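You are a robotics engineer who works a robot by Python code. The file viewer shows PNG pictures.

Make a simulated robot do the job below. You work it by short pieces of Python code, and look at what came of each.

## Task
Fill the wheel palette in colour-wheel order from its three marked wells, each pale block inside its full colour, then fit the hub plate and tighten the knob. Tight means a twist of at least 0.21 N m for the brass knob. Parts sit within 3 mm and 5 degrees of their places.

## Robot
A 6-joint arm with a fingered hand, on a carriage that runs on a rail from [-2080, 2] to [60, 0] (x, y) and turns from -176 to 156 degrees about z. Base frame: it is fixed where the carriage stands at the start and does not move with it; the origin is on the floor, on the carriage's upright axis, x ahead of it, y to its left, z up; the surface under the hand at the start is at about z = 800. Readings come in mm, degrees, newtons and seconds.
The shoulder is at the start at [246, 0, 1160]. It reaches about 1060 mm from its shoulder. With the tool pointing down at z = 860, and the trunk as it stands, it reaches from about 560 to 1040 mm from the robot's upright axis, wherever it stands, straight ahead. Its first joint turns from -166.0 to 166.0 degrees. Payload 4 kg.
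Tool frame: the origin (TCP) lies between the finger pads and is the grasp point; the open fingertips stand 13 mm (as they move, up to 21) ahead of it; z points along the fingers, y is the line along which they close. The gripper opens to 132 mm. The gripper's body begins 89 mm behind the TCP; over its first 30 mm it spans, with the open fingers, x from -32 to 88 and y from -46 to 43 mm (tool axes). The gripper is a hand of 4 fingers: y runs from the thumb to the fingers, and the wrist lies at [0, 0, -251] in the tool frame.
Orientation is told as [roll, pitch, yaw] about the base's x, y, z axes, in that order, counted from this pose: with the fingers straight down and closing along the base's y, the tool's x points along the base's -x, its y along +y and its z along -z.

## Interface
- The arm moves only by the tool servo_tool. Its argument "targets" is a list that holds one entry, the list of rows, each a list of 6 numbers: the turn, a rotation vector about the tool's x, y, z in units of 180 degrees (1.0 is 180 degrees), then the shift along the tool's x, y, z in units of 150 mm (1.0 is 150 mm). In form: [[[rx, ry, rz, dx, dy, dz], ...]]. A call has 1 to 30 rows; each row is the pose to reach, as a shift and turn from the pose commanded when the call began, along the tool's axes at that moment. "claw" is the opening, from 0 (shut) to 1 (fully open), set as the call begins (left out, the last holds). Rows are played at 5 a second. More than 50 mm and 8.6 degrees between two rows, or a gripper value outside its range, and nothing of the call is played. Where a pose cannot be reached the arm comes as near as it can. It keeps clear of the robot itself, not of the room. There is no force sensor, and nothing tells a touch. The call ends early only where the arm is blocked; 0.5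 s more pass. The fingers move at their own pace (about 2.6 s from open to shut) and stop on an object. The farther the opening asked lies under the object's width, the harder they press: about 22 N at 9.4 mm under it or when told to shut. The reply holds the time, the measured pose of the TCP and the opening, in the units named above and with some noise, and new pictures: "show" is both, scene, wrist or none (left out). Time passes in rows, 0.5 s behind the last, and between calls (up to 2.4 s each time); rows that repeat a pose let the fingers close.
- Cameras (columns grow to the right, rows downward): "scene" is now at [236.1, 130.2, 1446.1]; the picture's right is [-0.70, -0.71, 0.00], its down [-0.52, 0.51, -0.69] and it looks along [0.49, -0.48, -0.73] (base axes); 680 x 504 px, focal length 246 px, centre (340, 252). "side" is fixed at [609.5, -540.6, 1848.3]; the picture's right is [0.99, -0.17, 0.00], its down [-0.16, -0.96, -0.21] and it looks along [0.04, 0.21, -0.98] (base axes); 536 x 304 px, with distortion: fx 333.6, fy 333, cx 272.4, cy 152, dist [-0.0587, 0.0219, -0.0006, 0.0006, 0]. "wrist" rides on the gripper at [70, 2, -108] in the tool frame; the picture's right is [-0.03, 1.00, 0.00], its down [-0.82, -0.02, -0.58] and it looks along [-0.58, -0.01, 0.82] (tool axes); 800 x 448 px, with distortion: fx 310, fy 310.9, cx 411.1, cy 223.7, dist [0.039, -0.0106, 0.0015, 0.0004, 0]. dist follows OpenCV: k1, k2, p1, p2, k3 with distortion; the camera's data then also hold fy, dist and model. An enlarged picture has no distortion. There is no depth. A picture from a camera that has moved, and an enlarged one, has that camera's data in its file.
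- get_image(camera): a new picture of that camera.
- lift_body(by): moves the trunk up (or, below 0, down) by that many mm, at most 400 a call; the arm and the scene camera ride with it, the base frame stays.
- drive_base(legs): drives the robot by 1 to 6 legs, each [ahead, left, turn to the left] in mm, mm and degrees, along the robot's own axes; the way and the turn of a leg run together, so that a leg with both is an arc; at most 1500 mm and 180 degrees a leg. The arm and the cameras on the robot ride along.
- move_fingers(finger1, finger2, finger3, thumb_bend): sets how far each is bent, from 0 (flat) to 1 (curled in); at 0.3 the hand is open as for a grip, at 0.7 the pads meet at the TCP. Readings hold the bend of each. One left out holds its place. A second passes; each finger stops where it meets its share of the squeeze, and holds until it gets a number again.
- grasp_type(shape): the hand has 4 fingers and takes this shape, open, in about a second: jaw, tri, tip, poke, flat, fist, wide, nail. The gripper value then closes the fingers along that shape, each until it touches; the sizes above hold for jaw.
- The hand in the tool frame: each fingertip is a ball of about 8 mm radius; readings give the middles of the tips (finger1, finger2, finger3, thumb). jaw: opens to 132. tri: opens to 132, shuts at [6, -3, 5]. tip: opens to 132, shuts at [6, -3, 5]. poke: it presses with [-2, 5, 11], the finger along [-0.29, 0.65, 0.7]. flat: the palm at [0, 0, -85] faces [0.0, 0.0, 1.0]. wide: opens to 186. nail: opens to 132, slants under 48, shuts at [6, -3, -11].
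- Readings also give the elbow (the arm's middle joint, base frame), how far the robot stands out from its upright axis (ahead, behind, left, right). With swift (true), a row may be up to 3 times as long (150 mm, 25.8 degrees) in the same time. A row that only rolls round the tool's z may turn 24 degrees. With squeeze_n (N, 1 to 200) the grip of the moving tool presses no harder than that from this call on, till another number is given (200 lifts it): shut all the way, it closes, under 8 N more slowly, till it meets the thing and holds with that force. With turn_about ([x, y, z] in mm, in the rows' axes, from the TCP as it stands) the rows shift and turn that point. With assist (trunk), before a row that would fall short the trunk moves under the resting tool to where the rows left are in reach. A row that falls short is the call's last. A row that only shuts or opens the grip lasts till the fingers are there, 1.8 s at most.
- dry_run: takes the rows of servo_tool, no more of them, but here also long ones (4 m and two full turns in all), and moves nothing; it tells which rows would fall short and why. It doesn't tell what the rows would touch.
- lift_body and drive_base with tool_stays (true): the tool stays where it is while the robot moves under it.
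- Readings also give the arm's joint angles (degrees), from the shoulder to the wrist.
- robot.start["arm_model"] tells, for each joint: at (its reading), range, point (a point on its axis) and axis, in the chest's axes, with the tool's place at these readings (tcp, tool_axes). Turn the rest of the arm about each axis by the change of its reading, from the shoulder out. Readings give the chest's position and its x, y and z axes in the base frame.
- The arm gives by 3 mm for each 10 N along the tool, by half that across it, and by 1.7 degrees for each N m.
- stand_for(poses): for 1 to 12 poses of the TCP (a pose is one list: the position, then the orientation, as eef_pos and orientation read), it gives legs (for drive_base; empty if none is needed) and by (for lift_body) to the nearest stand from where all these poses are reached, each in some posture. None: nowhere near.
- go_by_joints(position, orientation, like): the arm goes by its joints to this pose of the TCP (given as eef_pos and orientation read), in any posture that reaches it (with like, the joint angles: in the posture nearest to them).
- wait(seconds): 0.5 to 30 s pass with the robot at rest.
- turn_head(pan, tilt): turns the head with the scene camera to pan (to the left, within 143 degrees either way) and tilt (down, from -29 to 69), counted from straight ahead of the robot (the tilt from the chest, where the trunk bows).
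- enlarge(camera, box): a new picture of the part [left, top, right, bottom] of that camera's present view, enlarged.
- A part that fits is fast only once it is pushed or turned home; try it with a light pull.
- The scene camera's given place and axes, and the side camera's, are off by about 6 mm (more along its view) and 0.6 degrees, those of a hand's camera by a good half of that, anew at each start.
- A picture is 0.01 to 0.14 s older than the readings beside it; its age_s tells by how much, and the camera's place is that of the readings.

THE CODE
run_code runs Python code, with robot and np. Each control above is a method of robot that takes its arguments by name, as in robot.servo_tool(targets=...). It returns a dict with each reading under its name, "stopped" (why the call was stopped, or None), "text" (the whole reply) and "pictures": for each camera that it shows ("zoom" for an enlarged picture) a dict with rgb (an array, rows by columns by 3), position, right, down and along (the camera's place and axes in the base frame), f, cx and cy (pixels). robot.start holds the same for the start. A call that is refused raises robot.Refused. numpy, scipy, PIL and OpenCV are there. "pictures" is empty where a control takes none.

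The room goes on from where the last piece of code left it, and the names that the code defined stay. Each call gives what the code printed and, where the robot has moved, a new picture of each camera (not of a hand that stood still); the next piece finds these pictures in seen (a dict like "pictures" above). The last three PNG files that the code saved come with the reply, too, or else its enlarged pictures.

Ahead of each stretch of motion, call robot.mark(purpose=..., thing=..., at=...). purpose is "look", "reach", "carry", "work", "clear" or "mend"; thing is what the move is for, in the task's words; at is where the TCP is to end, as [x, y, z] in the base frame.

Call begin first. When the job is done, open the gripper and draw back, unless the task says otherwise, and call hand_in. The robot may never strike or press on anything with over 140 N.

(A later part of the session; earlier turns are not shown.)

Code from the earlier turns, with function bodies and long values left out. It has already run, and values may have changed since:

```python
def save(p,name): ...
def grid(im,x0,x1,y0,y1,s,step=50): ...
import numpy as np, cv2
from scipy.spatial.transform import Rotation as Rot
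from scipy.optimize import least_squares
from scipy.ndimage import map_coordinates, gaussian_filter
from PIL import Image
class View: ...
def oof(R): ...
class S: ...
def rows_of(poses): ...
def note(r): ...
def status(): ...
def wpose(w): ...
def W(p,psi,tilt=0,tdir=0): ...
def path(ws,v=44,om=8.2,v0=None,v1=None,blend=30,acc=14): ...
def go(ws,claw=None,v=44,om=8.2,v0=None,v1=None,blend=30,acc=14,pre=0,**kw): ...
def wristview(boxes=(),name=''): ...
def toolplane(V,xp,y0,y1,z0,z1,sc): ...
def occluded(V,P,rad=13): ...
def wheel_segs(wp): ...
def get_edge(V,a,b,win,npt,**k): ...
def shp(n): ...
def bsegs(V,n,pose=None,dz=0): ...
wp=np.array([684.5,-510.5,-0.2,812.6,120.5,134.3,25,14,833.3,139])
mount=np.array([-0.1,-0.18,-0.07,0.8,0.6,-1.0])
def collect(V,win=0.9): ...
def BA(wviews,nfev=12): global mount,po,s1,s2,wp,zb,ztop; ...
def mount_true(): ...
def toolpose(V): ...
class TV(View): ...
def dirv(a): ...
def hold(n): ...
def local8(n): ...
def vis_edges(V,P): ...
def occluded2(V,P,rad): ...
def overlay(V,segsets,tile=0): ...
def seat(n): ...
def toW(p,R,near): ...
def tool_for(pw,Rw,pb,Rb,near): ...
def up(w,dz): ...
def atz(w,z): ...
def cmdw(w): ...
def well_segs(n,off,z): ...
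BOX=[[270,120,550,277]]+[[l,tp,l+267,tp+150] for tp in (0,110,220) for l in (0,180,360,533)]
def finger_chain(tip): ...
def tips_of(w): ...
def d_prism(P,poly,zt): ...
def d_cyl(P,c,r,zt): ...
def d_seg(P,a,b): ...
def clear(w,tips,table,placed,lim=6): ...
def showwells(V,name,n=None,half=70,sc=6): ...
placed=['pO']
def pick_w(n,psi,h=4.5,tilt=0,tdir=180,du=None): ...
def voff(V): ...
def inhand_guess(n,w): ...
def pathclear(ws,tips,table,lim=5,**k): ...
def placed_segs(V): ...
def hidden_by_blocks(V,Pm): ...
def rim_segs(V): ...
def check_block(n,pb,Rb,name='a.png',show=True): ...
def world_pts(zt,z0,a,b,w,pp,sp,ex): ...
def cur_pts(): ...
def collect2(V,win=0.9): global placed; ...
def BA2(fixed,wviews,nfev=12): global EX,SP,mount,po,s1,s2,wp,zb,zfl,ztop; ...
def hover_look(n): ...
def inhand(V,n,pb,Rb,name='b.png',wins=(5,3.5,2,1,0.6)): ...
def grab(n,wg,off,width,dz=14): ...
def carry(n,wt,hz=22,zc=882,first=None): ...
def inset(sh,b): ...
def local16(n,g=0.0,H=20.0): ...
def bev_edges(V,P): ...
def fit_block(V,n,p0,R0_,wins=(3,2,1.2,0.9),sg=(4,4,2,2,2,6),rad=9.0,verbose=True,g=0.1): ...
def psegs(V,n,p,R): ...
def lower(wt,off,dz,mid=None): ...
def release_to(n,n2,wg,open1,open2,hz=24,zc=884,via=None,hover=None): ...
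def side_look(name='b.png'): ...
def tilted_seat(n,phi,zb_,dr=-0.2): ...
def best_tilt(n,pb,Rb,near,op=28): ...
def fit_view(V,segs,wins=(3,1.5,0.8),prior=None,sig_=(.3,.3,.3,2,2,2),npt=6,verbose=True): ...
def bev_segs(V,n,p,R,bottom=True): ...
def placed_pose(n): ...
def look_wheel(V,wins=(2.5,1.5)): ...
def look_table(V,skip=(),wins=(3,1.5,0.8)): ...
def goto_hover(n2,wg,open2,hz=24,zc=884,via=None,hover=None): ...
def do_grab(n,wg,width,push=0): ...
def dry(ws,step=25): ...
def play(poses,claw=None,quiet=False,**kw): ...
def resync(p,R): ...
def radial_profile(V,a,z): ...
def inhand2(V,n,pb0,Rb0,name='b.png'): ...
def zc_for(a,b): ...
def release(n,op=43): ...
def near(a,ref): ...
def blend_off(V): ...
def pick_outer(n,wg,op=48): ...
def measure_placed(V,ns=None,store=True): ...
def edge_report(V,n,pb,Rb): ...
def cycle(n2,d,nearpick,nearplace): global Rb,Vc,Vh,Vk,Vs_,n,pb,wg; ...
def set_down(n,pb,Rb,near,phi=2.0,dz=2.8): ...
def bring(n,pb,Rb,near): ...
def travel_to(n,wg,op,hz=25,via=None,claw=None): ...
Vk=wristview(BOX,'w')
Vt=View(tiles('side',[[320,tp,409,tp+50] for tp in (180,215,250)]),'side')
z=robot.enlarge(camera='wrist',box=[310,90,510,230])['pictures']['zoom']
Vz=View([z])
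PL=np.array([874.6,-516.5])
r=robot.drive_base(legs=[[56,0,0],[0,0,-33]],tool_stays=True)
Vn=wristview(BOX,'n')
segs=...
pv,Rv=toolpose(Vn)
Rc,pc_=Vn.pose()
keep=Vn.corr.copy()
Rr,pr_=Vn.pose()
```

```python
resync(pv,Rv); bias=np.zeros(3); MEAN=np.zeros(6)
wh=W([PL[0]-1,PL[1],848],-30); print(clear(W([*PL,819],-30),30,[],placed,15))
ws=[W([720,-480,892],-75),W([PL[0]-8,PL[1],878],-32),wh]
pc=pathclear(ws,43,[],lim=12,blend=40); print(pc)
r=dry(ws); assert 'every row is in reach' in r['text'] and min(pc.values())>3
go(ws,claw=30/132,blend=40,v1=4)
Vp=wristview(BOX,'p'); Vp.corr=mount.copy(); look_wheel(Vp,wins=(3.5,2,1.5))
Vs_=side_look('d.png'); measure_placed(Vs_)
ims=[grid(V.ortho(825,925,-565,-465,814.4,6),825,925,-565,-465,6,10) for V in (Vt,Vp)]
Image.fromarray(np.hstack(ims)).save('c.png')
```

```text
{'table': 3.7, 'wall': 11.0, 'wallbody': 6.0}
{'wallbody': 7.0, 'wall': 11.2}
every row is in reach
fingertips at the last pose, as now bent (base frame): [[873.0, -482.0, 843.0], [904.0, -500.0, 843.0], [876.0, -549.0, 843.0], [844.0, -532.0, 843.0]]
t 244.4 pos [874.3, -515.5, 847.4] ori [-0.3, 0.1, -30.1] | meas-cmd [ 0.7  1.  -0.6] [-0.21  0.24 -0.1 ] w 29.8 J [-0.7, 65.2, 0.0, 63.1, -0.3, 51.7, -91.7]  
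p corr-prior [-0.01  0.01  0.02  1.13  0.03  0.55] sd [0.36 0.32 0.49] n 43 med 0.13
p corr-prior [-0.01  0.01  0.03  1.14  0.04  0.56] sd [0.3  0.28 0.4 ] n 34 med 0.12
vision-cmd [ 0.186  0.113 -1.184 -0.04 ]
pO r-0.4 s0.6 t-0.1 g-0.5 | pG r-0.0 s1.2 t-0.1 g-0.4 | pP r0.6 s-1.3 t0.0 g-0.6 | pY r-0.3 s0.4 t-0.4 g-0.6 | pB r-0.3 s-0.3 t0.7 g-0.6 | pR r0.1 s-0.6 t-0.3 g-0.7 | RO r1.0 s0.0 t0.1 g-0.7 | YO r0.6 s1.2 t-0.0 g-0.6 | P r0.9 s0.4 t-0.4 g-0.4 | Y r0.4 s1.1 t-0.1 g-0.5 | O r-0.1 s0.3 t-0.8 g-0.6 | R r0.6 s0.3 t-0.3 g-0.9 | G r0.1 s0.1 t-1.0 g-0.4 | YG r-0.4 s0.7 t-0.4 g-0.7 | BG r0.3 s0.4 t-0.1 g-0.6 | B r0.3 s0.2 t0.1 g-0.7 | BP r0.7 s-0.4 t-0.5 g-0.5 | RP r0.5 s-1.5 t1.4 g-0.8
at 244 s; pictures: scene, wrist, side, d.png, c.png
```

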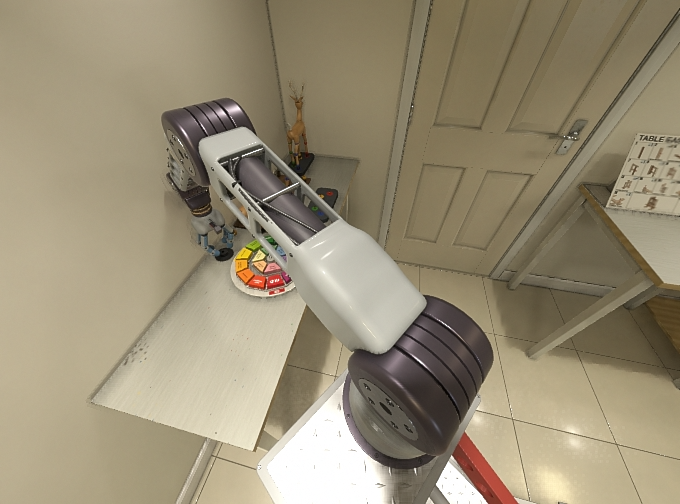

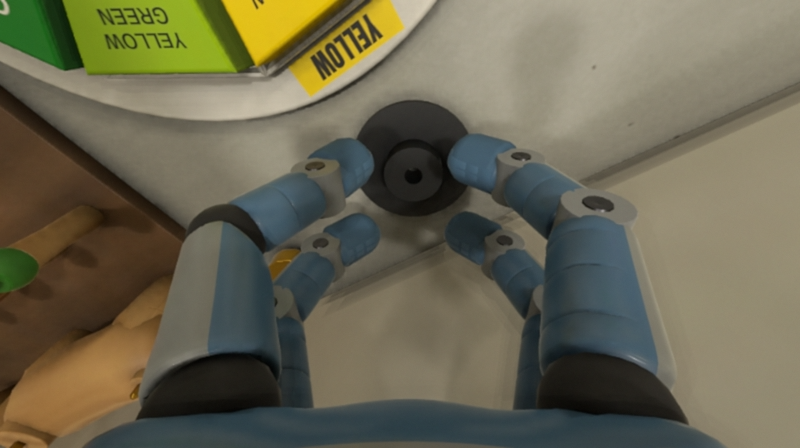

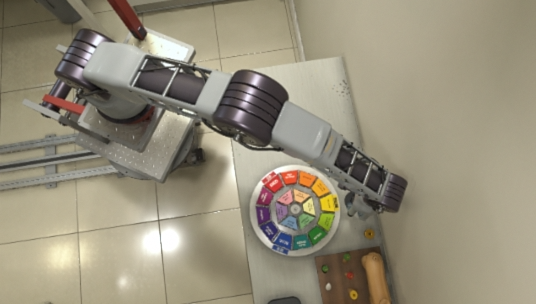

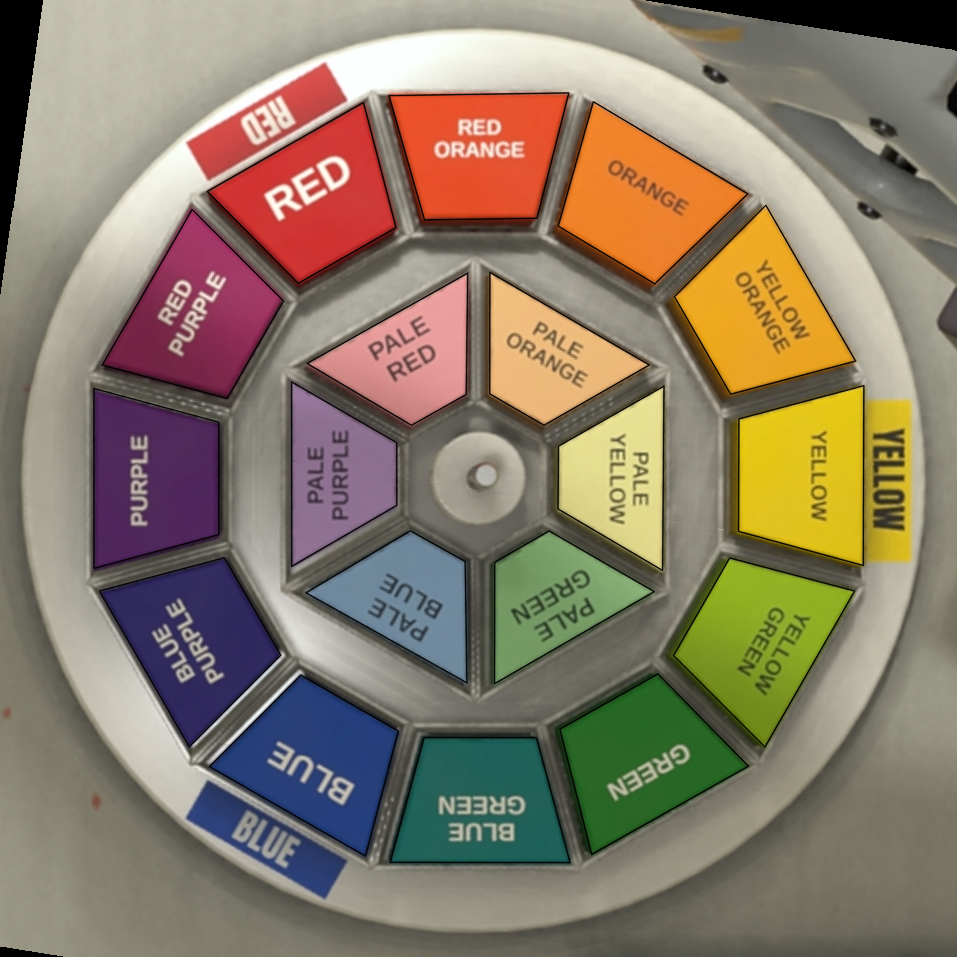

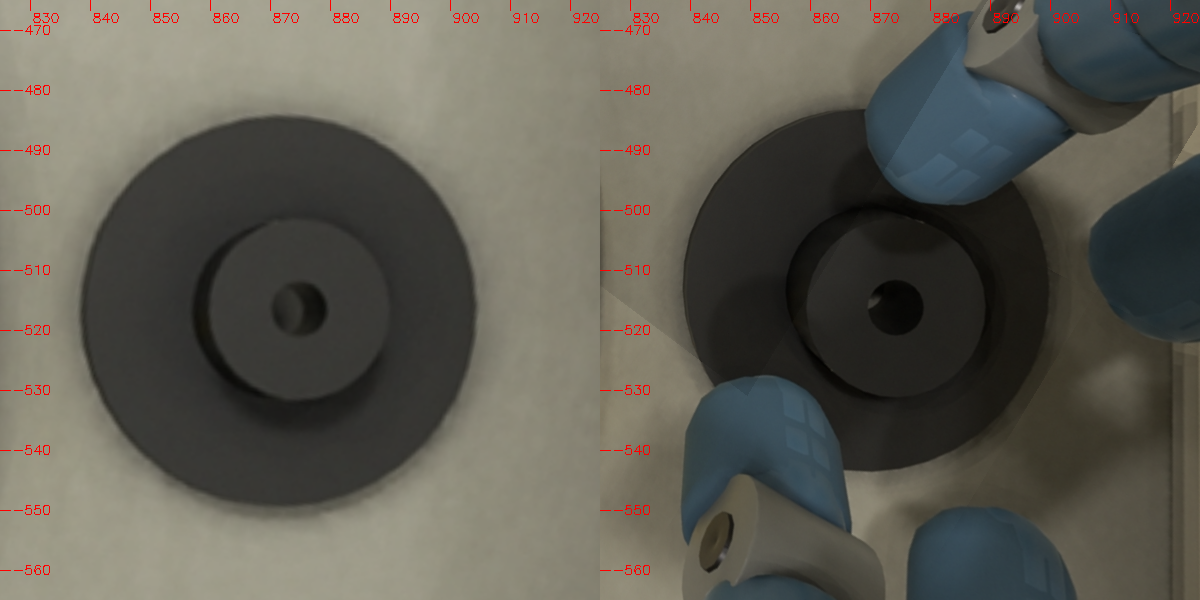

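```python
import inspect
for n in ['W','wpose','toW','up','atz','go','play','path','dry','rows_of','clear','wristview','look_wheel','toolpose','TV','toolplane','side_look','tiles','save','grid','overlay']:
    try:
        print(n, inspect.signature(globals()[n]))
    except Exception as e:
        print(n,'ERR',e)
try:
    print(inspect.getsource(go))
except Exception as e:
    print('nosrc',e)
print(S.w, S.p, {k:S.r[k] for k in S.r if k not in('pictures','text')})
r=robot.get_image(camera='wrist'); save(r['pictures']['wrist'],'w_now')
```

```text
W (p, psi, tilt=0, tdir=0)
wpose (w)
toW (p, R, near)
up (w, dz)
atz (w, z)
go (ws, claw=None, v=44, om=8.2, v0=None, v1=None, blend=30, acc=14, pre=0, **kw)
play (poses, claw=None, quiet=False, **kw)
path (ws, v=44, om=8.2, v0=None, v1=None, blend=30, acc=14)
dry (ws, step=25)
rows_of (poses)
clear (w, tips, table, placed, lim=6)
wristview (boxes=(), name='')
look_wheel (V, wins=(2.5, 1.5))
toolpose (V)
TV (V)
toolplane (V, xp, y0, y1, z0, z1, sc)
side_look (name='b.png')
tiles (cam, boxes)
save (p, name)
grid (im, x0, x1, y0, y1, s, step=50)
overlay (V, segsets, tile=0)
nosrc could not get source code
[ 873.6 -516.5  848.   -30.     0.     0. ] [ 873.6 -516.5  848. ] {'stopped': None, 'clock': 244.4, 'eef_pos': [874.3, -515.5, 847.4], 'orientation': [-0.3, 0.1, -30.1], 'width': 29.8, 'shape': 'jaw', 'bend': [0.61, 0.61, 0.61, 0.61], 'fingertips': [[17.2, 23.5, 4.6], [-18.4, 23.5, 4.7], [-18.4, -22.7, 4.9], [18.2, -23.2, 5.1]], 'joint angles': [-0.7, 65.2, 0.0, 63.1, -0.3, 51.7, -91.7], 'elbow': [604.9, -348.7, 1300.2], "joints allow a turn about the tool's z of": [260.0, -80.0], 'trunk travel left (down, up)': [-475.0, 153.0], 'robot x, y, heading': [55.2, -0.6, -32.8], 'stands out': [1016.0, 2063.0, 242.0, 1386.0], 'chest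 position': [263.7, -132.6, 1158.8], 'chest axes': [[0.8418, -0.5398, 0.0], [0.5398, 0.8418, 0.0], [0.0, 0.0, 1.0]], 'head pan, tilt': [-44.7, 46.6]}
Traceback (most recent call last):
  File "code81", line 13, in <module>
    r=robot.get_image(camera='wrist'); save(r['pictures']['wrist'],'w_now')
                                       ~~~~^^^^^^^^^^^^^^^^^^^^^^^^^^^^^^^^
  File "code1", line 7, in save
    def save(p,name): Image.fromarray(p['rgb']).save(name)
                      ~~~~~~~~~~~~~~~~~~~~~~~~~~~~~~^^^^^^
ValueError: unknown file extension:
at 244 s; pictures: none, as the robot has not moved
```

```python
r=robot.get_image(camera='wrist'); save(r['pictures']['wrist'],'w_now.png')
r=robot.get_image(camera='side'); save(r['pictures']['side'],'s_now.png')
r=robot.get_image(camera='scene'); save(r['pictures']['scene'],'c_now.png')
print(r['text'][:1500])
```

```text
taken
at 244 s; pictures: w_now.png, s_now.png, c_now.png
```

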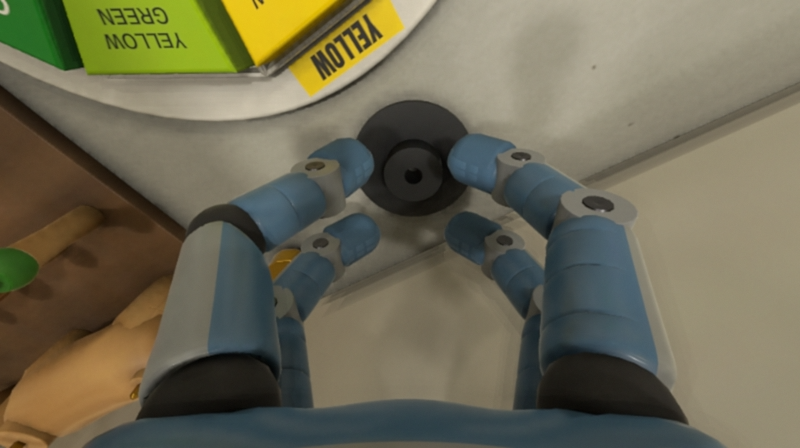

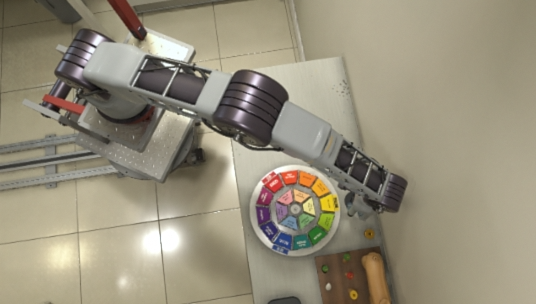

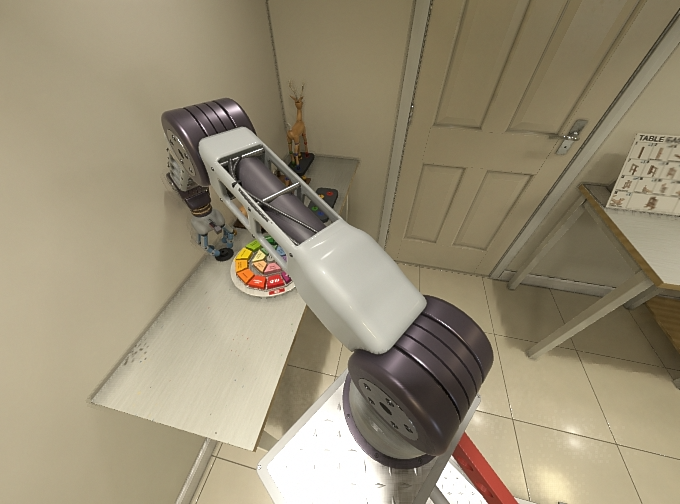

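```python
robot.mark(purpose='reach',thing='hub plate',at=[873.8,-516.4,820])
go([W([873.8,-516.4,820.2],-30)],v=14,v1=6)
print(S.w,S.r['eef_pos'],S.r['orientation'],S.r['fingertips'])
Vp2=wristview([[300,80,530,260]],'p2.png')
```

```text
t 245.2 pos [874.1, -516.8, 818.5] ori [-0.3, 0.1, -30.1] | meas-cmd [ 0.3 -0.4 -1.7] [-0.21  0.24 -0.1 ] w 29.8 J [-0.6, 67.9, 0.0, 62.0, -0.3, 50.2, -91.7]  
[ 873.8 -516.4  820.2  -30.     0.     0. ] [874.1, -516.8, 818.5] [-0.3, 0.1, -30.1] [[17.2, 23.5, 4.6], [-18.4, 23.5, 4.7], [-18.4, -22.7, 4.9], [18.2, -23.2, 5.1]]
at 245 s; pictures: scene, wrist, side, 1269_zoom.png
```

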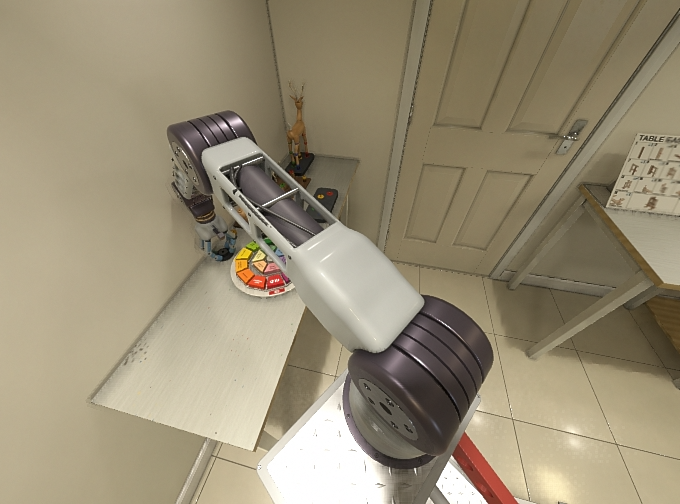

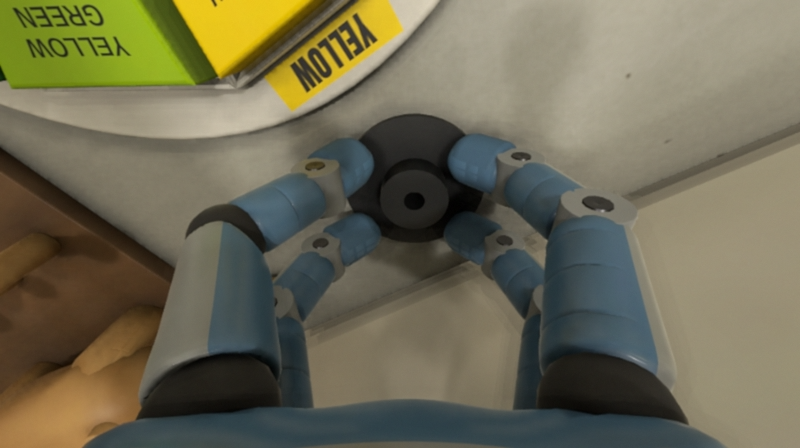

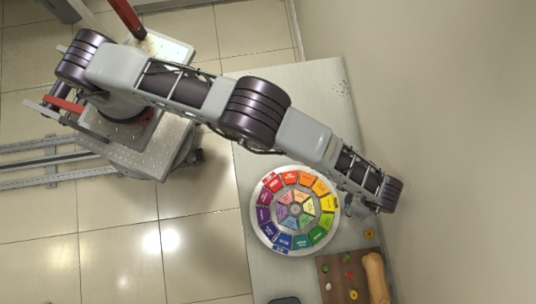

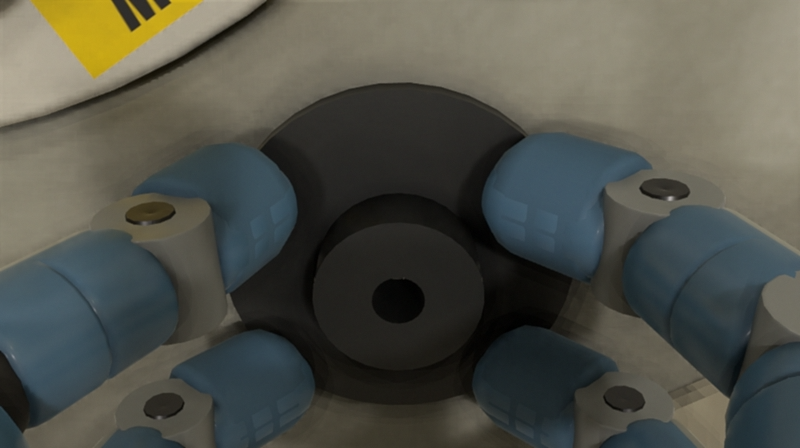

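```python
T=TV(Vp2)
print([a for a in dir(T) if not a.startswith('__')])
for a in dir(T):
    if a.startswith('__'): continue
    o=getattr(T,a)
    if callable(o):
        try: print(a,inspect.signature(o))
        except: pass
print(mount, Vp2.corr)
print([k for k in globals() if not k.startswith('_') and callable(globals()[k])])
```

```text
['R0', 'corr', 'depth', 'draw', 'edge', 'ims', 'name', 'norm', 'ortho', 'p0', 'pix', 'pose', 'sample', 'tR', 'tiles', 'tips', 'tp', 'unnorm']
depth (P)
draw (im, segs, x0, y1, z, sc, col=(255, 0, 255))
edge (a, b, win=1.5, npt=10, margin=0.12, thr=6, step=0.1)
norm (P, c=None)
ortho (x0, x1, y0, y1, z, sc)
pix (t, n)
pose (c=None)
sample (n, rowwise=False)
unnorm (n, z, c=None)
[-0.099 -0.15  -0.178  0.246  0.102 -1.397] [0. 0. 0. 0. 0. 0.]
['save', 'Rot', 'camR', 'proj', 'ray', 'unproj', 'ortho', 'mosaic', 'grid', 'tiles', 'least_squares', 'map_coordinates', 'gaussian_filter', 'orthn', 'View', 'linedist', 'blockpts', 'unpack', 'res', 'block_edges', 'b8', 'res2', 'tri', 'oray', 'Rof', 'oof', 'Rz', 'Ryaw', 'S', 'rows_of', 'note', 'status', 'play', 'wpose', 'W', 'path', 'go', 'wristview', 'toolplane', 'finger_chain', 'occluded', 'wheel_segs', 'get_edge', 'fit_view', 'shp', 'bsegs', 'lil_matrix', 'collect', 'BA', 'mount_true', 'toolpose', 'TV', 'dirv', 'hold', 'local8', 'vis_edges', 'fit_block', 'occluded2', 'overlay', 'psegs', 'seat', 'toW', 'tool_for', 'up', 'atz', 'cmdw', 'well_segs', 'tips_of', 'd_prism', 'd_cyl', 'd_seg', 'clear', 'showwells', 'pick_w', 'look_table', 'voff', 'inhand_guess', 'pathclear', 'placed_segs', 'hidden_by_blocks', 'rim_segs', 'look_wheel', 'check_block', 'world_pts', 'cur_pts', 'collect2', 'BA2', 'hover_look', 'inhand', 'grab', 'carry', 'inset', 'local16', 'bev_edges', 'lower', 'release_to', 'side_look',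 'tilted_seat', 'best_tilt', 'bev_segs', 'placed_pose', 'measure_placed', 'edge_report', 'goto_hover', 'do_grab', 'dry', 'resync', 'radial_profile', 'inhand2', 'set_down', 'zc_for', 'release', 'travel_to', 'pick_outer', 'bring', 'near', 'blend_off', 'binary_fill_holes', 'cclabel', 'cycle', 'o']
at 245 s; pictures: none, as the robot has not moved
```

```python
print(T.corr, T.pose())
def samp(V,P):
    n=V.norm(P.reshape(-1,3))
    s=V.sample(n)
    return np.asarray(s,float).reshape(P.shape[:-1]+(-1,))
def circ_pts(V,c,z,r,angs,win=2.0,step=0.05,thr=1.0,sign=0):
    out=[]
    rr=np.arange(r-win,r+win,step)
    for a in angs:
        prof=0
        for da in (-2,-1,0,1,2):
            t=np.radians(a+da*min(1.0,10/r))
            P=np.c_[c[0]+rr*np.cos(t),c[1]+rr*np.sin(t),np.full(len(rr),z)]
            prof=prof+samp(V,P)/5
        g=np.gradient(gaussian_filter(prof,(3,0)),axis=0)/step
        m=np.linalg.norm(g,axis=1) if sign==0 else sign*g.mean(1)
        m[:4]=0;m[-4:]=0
        i=int(np.argmax(m))
        if m[i]>thr:
            t=np.radians(a); out.append([c[0]+rr[i]*np.cos(t),c[1]+rr[i]*np.sin(t),z,m[i]])
    return np.array(out)
def fit_circ(P):
    f=lambda q: np.hypot(P[:,0]-q[0],P[:,1]-q[1])-q[2]
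    q0=[P[:,0].mean(),P[:,1].mean(),10]
    s=least_squares(f,q0,loss='soft_l1',f_scale=0.15)
    return s.x, np.median(np.abs(s.fun)), len(P)
im=T.ortho(-40,40,-40,40,4.3,10)
print(type(im), getattr(im,'shape',None))
im2=np.clip(np.asarray(im,float)*2.2,0,255).astype(np.uint8)
grid(im2,-40,40,-40,40,10,10).save('t.png') if hasattr(grid(im2,-40,40,-40,40,10,10),'save') else Image.fromarray(grid(im2,-40,40,-40,40,10,10)).save('t.png')
```

```text
[0. 0. 0. 0. 0. 0.] (array([[-0.025,  1.   ,  0.005],
       [-0.815, -0.018, -0.579],
       [-0.578, -0.019,  0.816]]), array([  70.916,    1.867, -109.6  ]))
<class 'numpy.ndarray'> (800, 800, 3)
at 245 s; pictures: t.png
```

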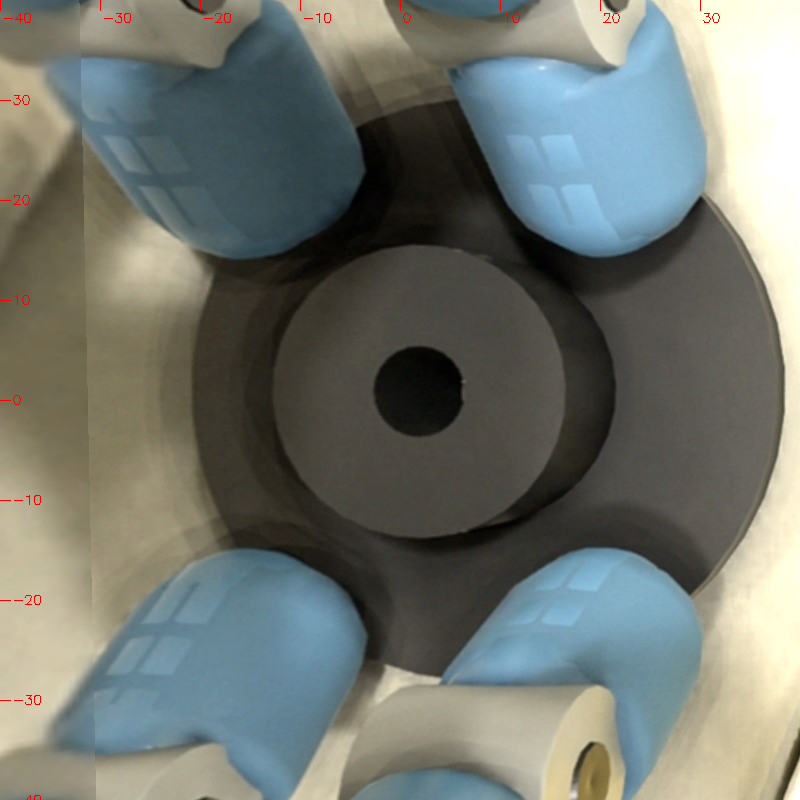

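```python
Vp2.corr=mount.copy()
print(look_wheel(Vp2)); print(Vp2.off, toolpose(Vp2)[0] if True else None)
for nm,V in (('hover',Vp),('low',Vp2)):
    Tq=TV(V)
    z0={'hover':33,'low':5}[nm]
    # centre guess
    for z in (z0,):
        c=np.array([1.5,0.9]) if nm=='low' else np.array([1.0,0.5])
        for it in range(3):
            P=circ_pts(Tq,c,z,4.5,range(0,360,10),win=2.5,sign=1); q,e,n=fit_circ(P); c=q[:2]
        P=circ_pts(Tq,c,z,14.8,range(0,360,6),win=1.2,sign=-1); q2,e2,n2=fit_circ(P)
        print(nm,z,'hole',q,e,n,'collar',q2,e2,n2)
print(Vp.tp,Vp2.tp)
```

```text
28.587,  830.768])), (array([ 567.752, -538.004,  831.768]), array([ 568.111, -485.85 ,  831.768]), array([ 567.752, -538.004,  831.768]), array([ 568.111, -485.85 ,  831.768])), (array([ 567.12 , -484.538,  830.768]), array([ 605.082, -495.06 ,  830.768]), array([ 568.111, -485.85 ,  831.768]), array([ 604.076, -495.819,  831.768])), (array([ 605.082, -495.06 ,  830.768]), array([ 604.845, -529.305,  830.768]), array([ 604.076, -495.819,  831.768]), array([ 603.851, -528.532,  831.768])), (array([ 604.845, -529.305,  830.768]), array([ 566.743, -539.303,  830.768]), array([ 604.845, -529.305,  830.768]), array([ 566.743, -539.303,  830.768])), (array([ 800.715, -483.291,  830.768]), array([ 800.579, -538.057,  830.768]), array([ 799.712, -484.594,  831.768]), array([ 799.583, -536.749,  831.768])), (array([ 800.579, -538.057,  830.768]), array([ 762.572, -527.702,  830.768]), array([ 800.579, -538.057,  830.768]), array([ 762.572, -527.702,  830.768])), (array([ 762.572, -527.702,  830.768]), array([ 762.657, -493.457,  830.768]), array([ 762.572, -527.702,  830.768]), array([ 762.657, -493.457,  830.768])), (array([ 762.657, -493.457,  830.768]), array([ 800.715, -483.291,  830.768]), array([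 762.657, -493.457,  830.768]), array([ 800.715, -483.291,  830.768])), (array([ 718.578, -397.199,  830.768]), array([ 765.621, -425.239,  830.768]), array([ 718.578, -397.199,  830.768]), array([ 765.621, -425.239,  830.768])), (array([ 765.621, -425.239,  830.768]), array([ 737.335, -452.656,  830.768]), array([ 763.988, -425.43 ,  831.768]), array([ 737.189, -451.404,  831.768])), (array([ 737.335, -452.656,  830.768]), array([ 707.919, -435.122,  830.768]), array([ 737.335, -452.656,  830.768]), array([ 707.919, -435.122,  830.768])), (array([ 709.089, -434.655,  831.768]), array([ 719.187, -398.726,  831.768]), array([ 709.089, -434.655,  831.768]), array([ 719.187, -398.726,  831.768])), (array([ 603.325, -424.455,  831.768]), array([ 648.65 , -398.652,  831.768]), array([ 603.325, -424.455,  831.768]), array([ 648.65 , -398.652,  831.768])), (array([ 649.29 , -397.137,  830.768]), array([ 659.19 , -435.266,  830.768]), array([ 648.65 , -398.652,  831.768]), array([ 658.029, -434.776,  831.768])), (array([ 659.19 , -435.266,  830.768]), array([ 629.429, -452.208,  830.768]), array([ 658.029, -434.776,  831.768]), array([ 629.6  , -450.96 ,  831.768])), (array([ 629.6  , -450.96 ,  831.768]), array([ 603.325, -424.455,  831.768]), array([ 629.6  , -450.96 ,  831.768]), array([ 603.325, -424.455,  831.768])), (array([ 765.907, -599.258,  830.768]), array([ 718.011, -625.815,  830.768]), array([ 765.907, -599.258,  830.768]), array([ 718.011, -625.815,  830.768])), (array([ 718.668, -624.307,  831.768]), array([ 709.697, -588.08 ,  831.768]), array([ 718.668, -624.307,  831.768]), array([ 709.697, -588.08 ,  831.768])), (array([ 708.542, -587.577,  830.768]), array([ 738.491, -570.971,  830.768]), array([ 709.697, -588.08 ,  831.768]), array([ 738.306, -572.217,  831.768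])), (array([ 738.491, -570.971,  830.768]), array([ 765.907, -599.258,  830.768]), array([ 738.306, -572.217,  831.768]), array([ 764.281, -599.017,  831.768])), (array([ 798.446, -545.586,  830.768]), array([ 770.71 , -592.81 ,  830.768]), array([ 798.446, -545.586,  830.768]), array([ 770.71 , -592.81 ,  830.768])), (array([ 770.509, -591.178,  831.768]), array([ 744.362, -564.547,  831.768]), array([ 770.509, -591.178,  831.768]), array([ 744.362, -564.547,  831.768])), (array([ 743.112, -564.701,  830.768]), array([ 760.455, -535.172,  830.768]), array([ 743.112, -564.701,  830.768]), array([ 760.455, -535.172,  830.768])), (array([ 760.455, -535.172,  830.768]), array([ 798.446, -545.586,  830.768]), array([ 760.929, -536.339,  831.768]), array([ 796.923, -546.206,  831.768])), (array([ 710.442, -627.341,  831.768]), array([ 658.287, -627.218,  831.768]), array([ 710.442, -627.341,  831.768]), array([ 658.287, -627.218,  831.768])), (array([ 658.287, -627.218,  831.768]), array([ 668.093, -591.208,  831.768]), array([ 658.287, -627.218,  831.768]), array([ 668.093, -591.208,  831.768])), (array([ 667.329, -590.206,  830.768]), array([ 701.574, -590.287,  830.768]), array([ 668.093, -591.208,  831.768]), array([ 700.806, -591.285,  831.768])), (array([ 701.574, -590.287,  830.768]), array([ 711.746, -628.344,  830.768]), array([ 700.806, -591.285,  831.768]), array([ 710.442, -627.341,  831.768])), (array([ 649.006, -624.877,  831.768]), array([ 603.807, -598.853,  831.768]), array([ 649.006, -624.877,  831.768]), array([ 603.807, -598.853,  831.768])), (array([ 602.177, -599.068,  830.768]), array([ 630.046, -571.228,  830.768]), array([ 602.177, -599.068,  830.768]), array([ 630.046, -571.228,  830.768])), (array([ 630.046, -571.228,  830.768]), array([ 659.724, -588.315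,  830.768]), array([ 630.211, -572.477,  831.768]), array([ 658.561, -588.799,  831.768])), (array([ 659.724, -588.315,  830.768]), array([ 649.639, -626.395,  830.768]), array([ 658.561, -588.799,  831.768]), array([ 649.006, -624.877,  831.768])), (array([ 596.235, -591.858,  831.768]), array([ 570.541, -546.471,  831.768]), array([ 596.235, -591.858,  831.768]), array([ 570.541, -546.471,  831.768])), (array([ 569.027, -545.827,  830.768]), array([ 607.18 , -536.02 ,  830.768]), array([ 569.027, -545.827,  830.768]), array([ 607.18 , -536.02 ,  830.768])), (array([ 607.18 , -536.02 ,  830.768]), array([ 624.05 , -565.821,  830.768]), array([ 606.687, -537.179,  831.768]), array([ 622.803, -565.647,  831.768])), (array([ 624.05 , -565.821,  830.768]), array([ 596.008, -593.487,  830.768]), array([ 622.803, -565.647,  831.768]), array([ 596.235, -591.858,  831.768])), (array([ 571.902, -475.846,  831.768]), array([ 596.86 , -430.05 ,  831.768]), array([ 571.902, -475.846,  831.768]), array([ 596.86 , -430.05 ,  831.768])), (array([ 596.606, -428.425,  830.768]), array([ 625.092, -455.634,  830.768]), array([ 596.86 , -430.05 ,  831.768]), array([ 623.848, -455.828,  831.768])), (array([ 625.092, -455.634,  830.768]), array([ 608.705, -485.704,  830.768]), array([ 623.848, -455.828,  831.768]), array([ 608.194, -484.553,  831.768])), (array([ 608.705, -485.704,  830.768]), array([ 570.399, -476.514,  830.768]), array([ 608.705, -485.704,  830.768]), array([ 570.399, -476.514,  830.768])), (array([ 819.096, -486.823,  810.333]), array([ 819.075, -536.751,  810.333])), (array([ 594.929, -407.216,  810.333]), array([ 638.179, -382.27 ,  810.333])), (array([ 638.071, -641.153,  810.333]), array([ 594.842, -616.171,  810.333])), (array([ 813.274, -486.821,  810.333]), array([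 819.096, -486.823,  810.333])), (array([ 597.838, -412.259,  810.333]), array([ 594.929, -407.216,  810.333])), (array([ 640.983, -636.113,  810.333]), array([ 638.071, -641.153,  810.333])), (array([ 819.075, -536.751,  810.333]), array([ 813.253, -536.749,  810.333])), (array([ 638.179, -382.27 ,  810.333]), array([ 641.087, -387.313,  810.333])), (array([ 594.842, -616.171,  810.333]), array([ 597.755, -611.131,  810.333])), (array([ 738.565, -457.117,  817.464]), array([ 721.345, -447.165,  817.464])), (array([ 748.597, -549.044,  817.464]), array([ 758.549, -531.824,  817.464])), (array([ 743.737, -546.43 ,  817.464]), array([ 713.954, -563.608,  817.464])), (array([ 684.231, -535.41 ,  817.464]), array([ 694.33 , -529.585,  817.464]))]
[ 0.698 -1.017 -0.096 -0.081  0.     0.   ] [ 874.498 -517.417  820.104]
Traceback (most recent call last):
  File "code86", line 11, in <module>
    P=circ_pts(Tq,c,z,4.5,range(0,360,10),win=2.5,sign=1); q,e,n=fit_circ(P); c=q[:2]
  File "code85", line 15, in circ_pts
    prof=prof+samp(V,P)/5
              ~~~~^^^^^
  File "code85", line 6, in samp
    return np.asarray(s,float).reshape(P.shape[:-1]+(-1,))
           ~~~~~~~~~~^^^^^^^^^
ValueError: setting an array element with a sequence. The requested array has an inhomogeneous shape after 2 dimensions. The detected shape was (2, 100) + inhomogeneous part.
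at 245 s; pictures: none, as the robot has not moved
```

```python
def samp(V,P):
    n=V.norm(P.reshape(-1,3))
    s=V.sample(n)[0]
    return np.asarray(s,float).reshape(P.shape[:-1]+(-1,))
for nm,V in (('hover',Vp),('low',Vp2)):
    Tq=TV(V)
    z0={'hover':33,'low':6}[nm]
    for z in (z0,):
        c=np.array([1.0,0.9])
        for it in range(3):
            P=circ_pts(Tq,c,z,4.5,range(0,360,10),win=2.5,sign=1); q,e,n=fit_circ(P); c=q[:2]
        P=circ_pts(Tq,c,z,14.8,range(0,360,6),win=1.2,sign=-1); q2,e2,n2=fit_circ(P)
        print(nm,z,'hole',q,e,n,'collar',q2,e2,n2)
        P=circ_pts(Tq,c,z+12,33,list(range(-30,31,3)),win=2,sign=1); print('flange pts r',np.hypot(P[:,0]-c[0],P[:,1]-c[1]))
        P=circ_pts(Tq,c,z+12,15,list(range(-50,51,5)),win=2,sign=1); print('collar foot r',np.hypot(P[:,0]-c[0],P[:,1]-c[1]))
print(Vp.tp,Vp2.tp,toolpose(Vp)[0],toolpose(Vp2)[0])
```

```text
hover 33 hole [-0.644  0.521  4.607] 0.008300405203769845 36 collar [-0.603  0.537 14.973] 0.035530026099480416 60
flange pts r [33.6  33.6  33.6  33.75 33.7  33.75 33.8  33.75 33.8  33.85 33.8  33.85 33.8  33.8  33.8  33.8  33.75 33.75 33.7  33.65 33.65]
collar foot r [14.9  14.9  14.9  14.85 14.9  14.9  14.95 14.85 14.9  14.9  14.9  14.9  14.9  14.95 14.9  14.95 14.9  14.95 14.95 15.05 15.6 ]
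low 6 hole [0.802 0.884 4.575] 0.026018844036847177 36 collar [ 0.842  0.891 14.869] 0.024163433178840066 60
flange pts r [33.5  33.5  33.55 33.65 33.6  33.65 33.75 33.7  33.75 33.75 33.7  33.8  33.75 33.7  33.75 33.7  33.65 33.65 33.55 33.55 33.55]
collar foot r [14.75 14.75 14.75 14.75 14.8  14.75 14.8  14.75 14.8  14.8  14.8  14.75 14.75 14.8  14.75 14.85 14.75 14.85 14.8  14.8  15.4 ]
[ 874.3 -515.5  847.4] [ 874.1 -516.8  818.5] [ 873.786 -516.387  846.816] [ 874.498 -517.417  820.104]
at 245 s; pictures: none, as the robot has not moved
```

```python
w=W([873.7,-516.2,817.0],-30)
play([wpose(w)])
S.w=w.copy()
r=play([wpose(w)]*3,claw=0.0,squeeze_n=14)
print(S.r['eef_pos'],S.r['width'],S.r['fingertips'],S.r['bend'])
Vp3=wristview([[300,80,530,260]],'p3.png')
def collar_in_hand(V,z=4.0,c=(0.5,0.5),R=15.0):
    Tq=TV(V); c=np.array(c,float)
    for it in range(3):
        P=circ_pts(Tq,c,z,4.6,range(0,360,10),win=2.5,sign=1); q,e,n=fit_circ(P); c=q[:2]
    cam=Tq.pose()[1]
    k=4.615/q[2]
    ctr=cam+(np.r_[q[:2],z]-cam)*k
    P=circ_pts(Tq,ctr[:2],ctr[2],15,list(range(-20,21,4))+list(range(66,115,4))+list(range(160,201,4))+list(range(246,295,4)),win=1.2,sign=-1); q2,e2,n2=fit_circ(P)
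    ctr2=cam+(np.r_[q2[:2],ctr[2]]-cam)*R/q2[2]
    print('hole',q,round(e,3),'->',ctr,' collar',q2,round(e2,3),n2,'->',ctr2)
    return ctr2
collar_in_hand(Vp2,6); collar_in_hand(Vp3,4)
```

```text
t 245.8 pos [873.6, -517.3, 818.9] ori [-0.2, 0.0, -30.1] | meas-cmd [-0.1 -1.1  1.9] [-0.17  0.1  -0.1 ] w 29.7 J [-0.6, 68.0, 0.0, 62.1, -0.3, 49.9, -91.7]  
t 247.1 pos [874.0, -517.4, 818.9] ori [-0.3, 0.0, -30.1] | meas-cmd [ 0.3 -1.2  1.9] [-0.26  0.15 -0.1 ] w 5.3 J [-0.6, 68.0, 0.0, 62.0, -0.3, 49.9, -91.7]  
[874.0, -517.4, 818.9] 5.3 [[18.0, 12.7, 5.1], [-17.6, 12.4, 5.0], [-17.8, -9.7, 5.1], [18.1, -10.1, 6.2]] [0.68, 0.67, 0.69, 0.69]
hole [0.802 0.88  4.573] 0.028 -> [0.164 0.871 7.052]  collar [ 0.203  0.892 15.006] 0.024 48 -> [0.233 0.892 7.002]
hole [0.079 1.648 4.602] 0.003 -> [-0.116  1.647  4.312]  collar [-0.064  1.672 14.94 ] 0.045 45 -> [-0.35   1.671  4.772]
at 247 s; pictures: scene, wrist, side, 1274_zoom.png
```

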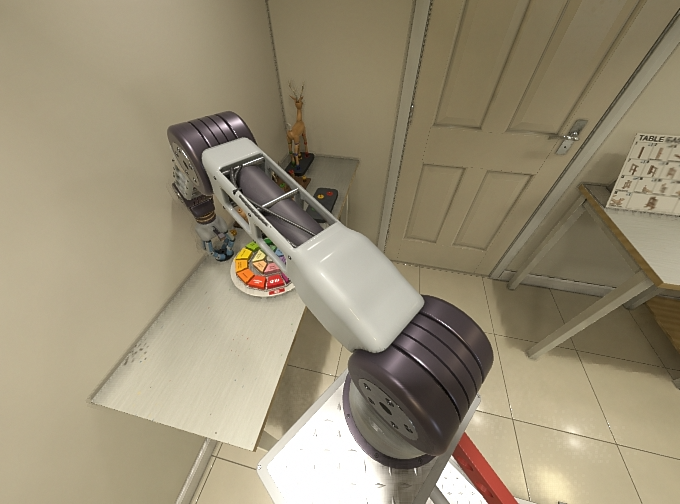

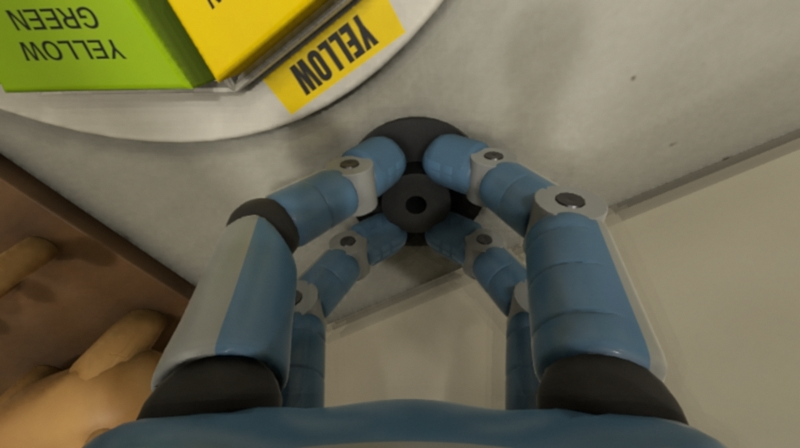

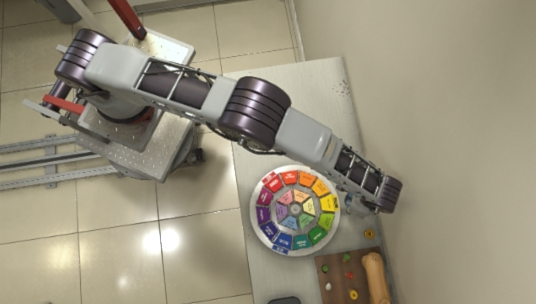

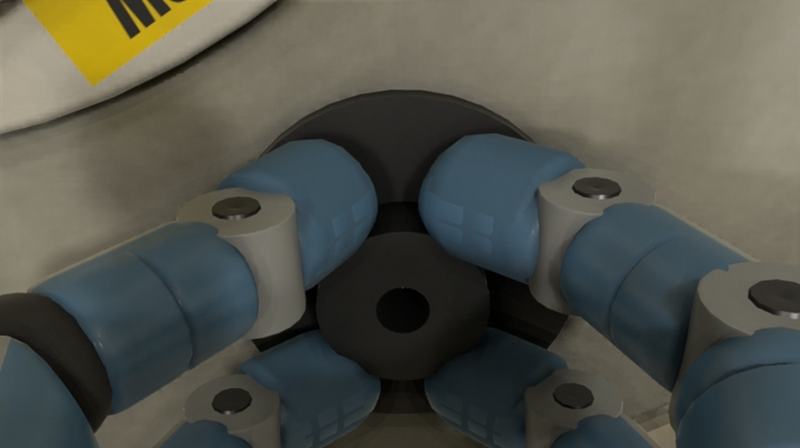

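```python
robot.mark(purpose='carry',thing='hub plate',at=[wp[0],wp[1],843])
go([W([873.7,-516.2,835.0],-30)],v=8)
print(S.r['eef_pos'],S.r['width'],S.r['fingertips'],S.r['bend'])
Vp4=wristview([[300,80,530,260]],'p4.png')
collar_in_hand(Vp4,4.5,(0,1.5))
```

```text
t 248.1 pos [873.5, -516.2, 835.8] ori [-0.3, 0.1, -30.1] | meas-cmd [-0.2  0.   0.8] [-0.21  0.24 -0.1 ] w 2.0 J [-0.6, 66.4, 0.0, 62.7, -0.3, 50.9, -91.7]  
[873.5, -516.2, 835.8] 2.0 [[18.5, 5.9, 2.9], [-17.4, 6.2, 3.1], [-18.1, -5.4, 2.6], [19.4, -1.9, 2.3]] [0.71, 0.71, 0.72, 0.74]
hole [-1.431  0.191  4.707] 0.007 -> [-0.022  0.224  2.277]  collar [ 0.478  0.098 15.075] 0.125 36 -> [0.827 0.107 1.722]
at 248 s; pictures: scene, wrist, side, 1278_zoom.png
```

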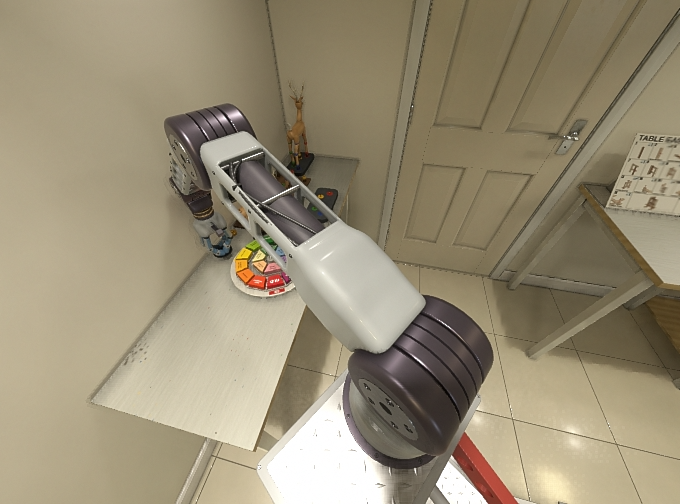

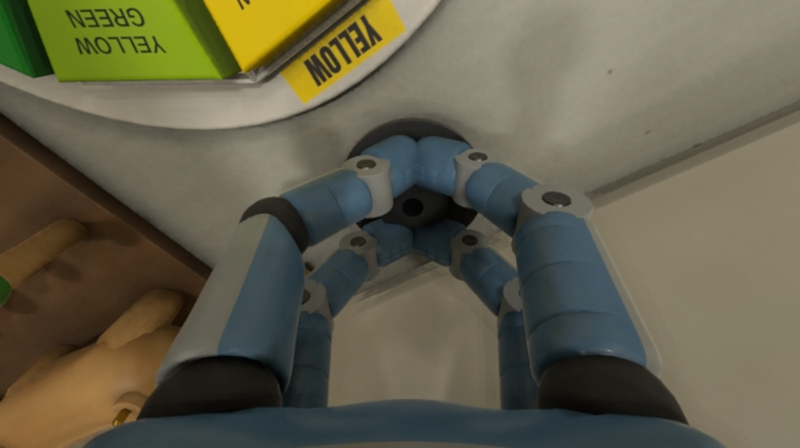

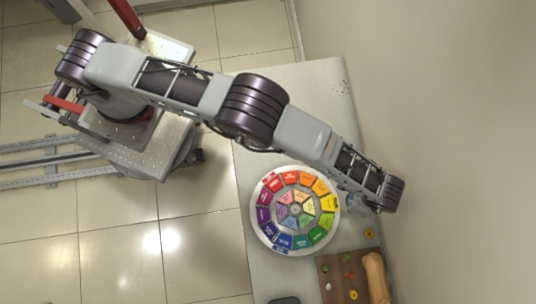

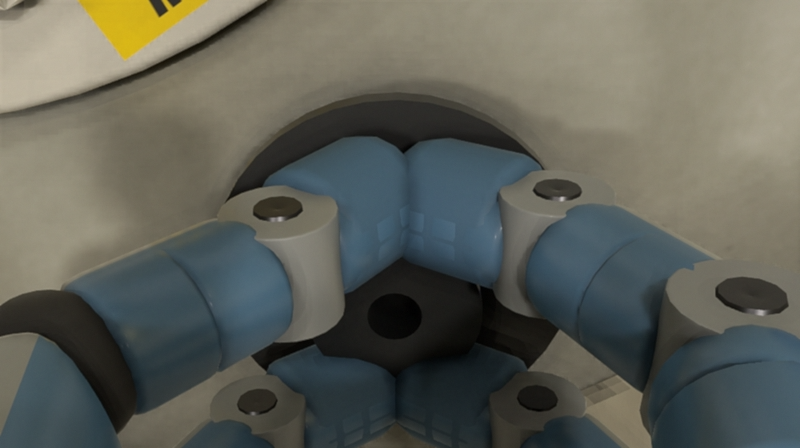

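```python
def brt(im,k=2.4): return np.clip(np.asarray(im,float)*k,0,255).astype(np.uint8)
def gsave(im,x0,x1,y0,y1,s,step,name):
    g=grid(im,x0,x1,y0,y1,s,step)
    (g if hasattr(g,'save') else Image.fromarray(g)).save(name)
T4=TV(Vp4);T2=TV(Vp2)
gsave(brt(T4.ortho(-45,45,-45,45,14,10)),-45,45,-45,45,10,10,'t.png')
gsave(brt(T2.ortho(-45,45,-45,45,19,10)),-45,45,-45,45,10,10,'t2.png')
gsave(brt(T4.ortho(-20,20,-20,20,2,20),3.5),-20,20,-20,20,20,5,'t3.png')
```

```text
at 248 s; pictures: t.png, t2.png, t3.png
```

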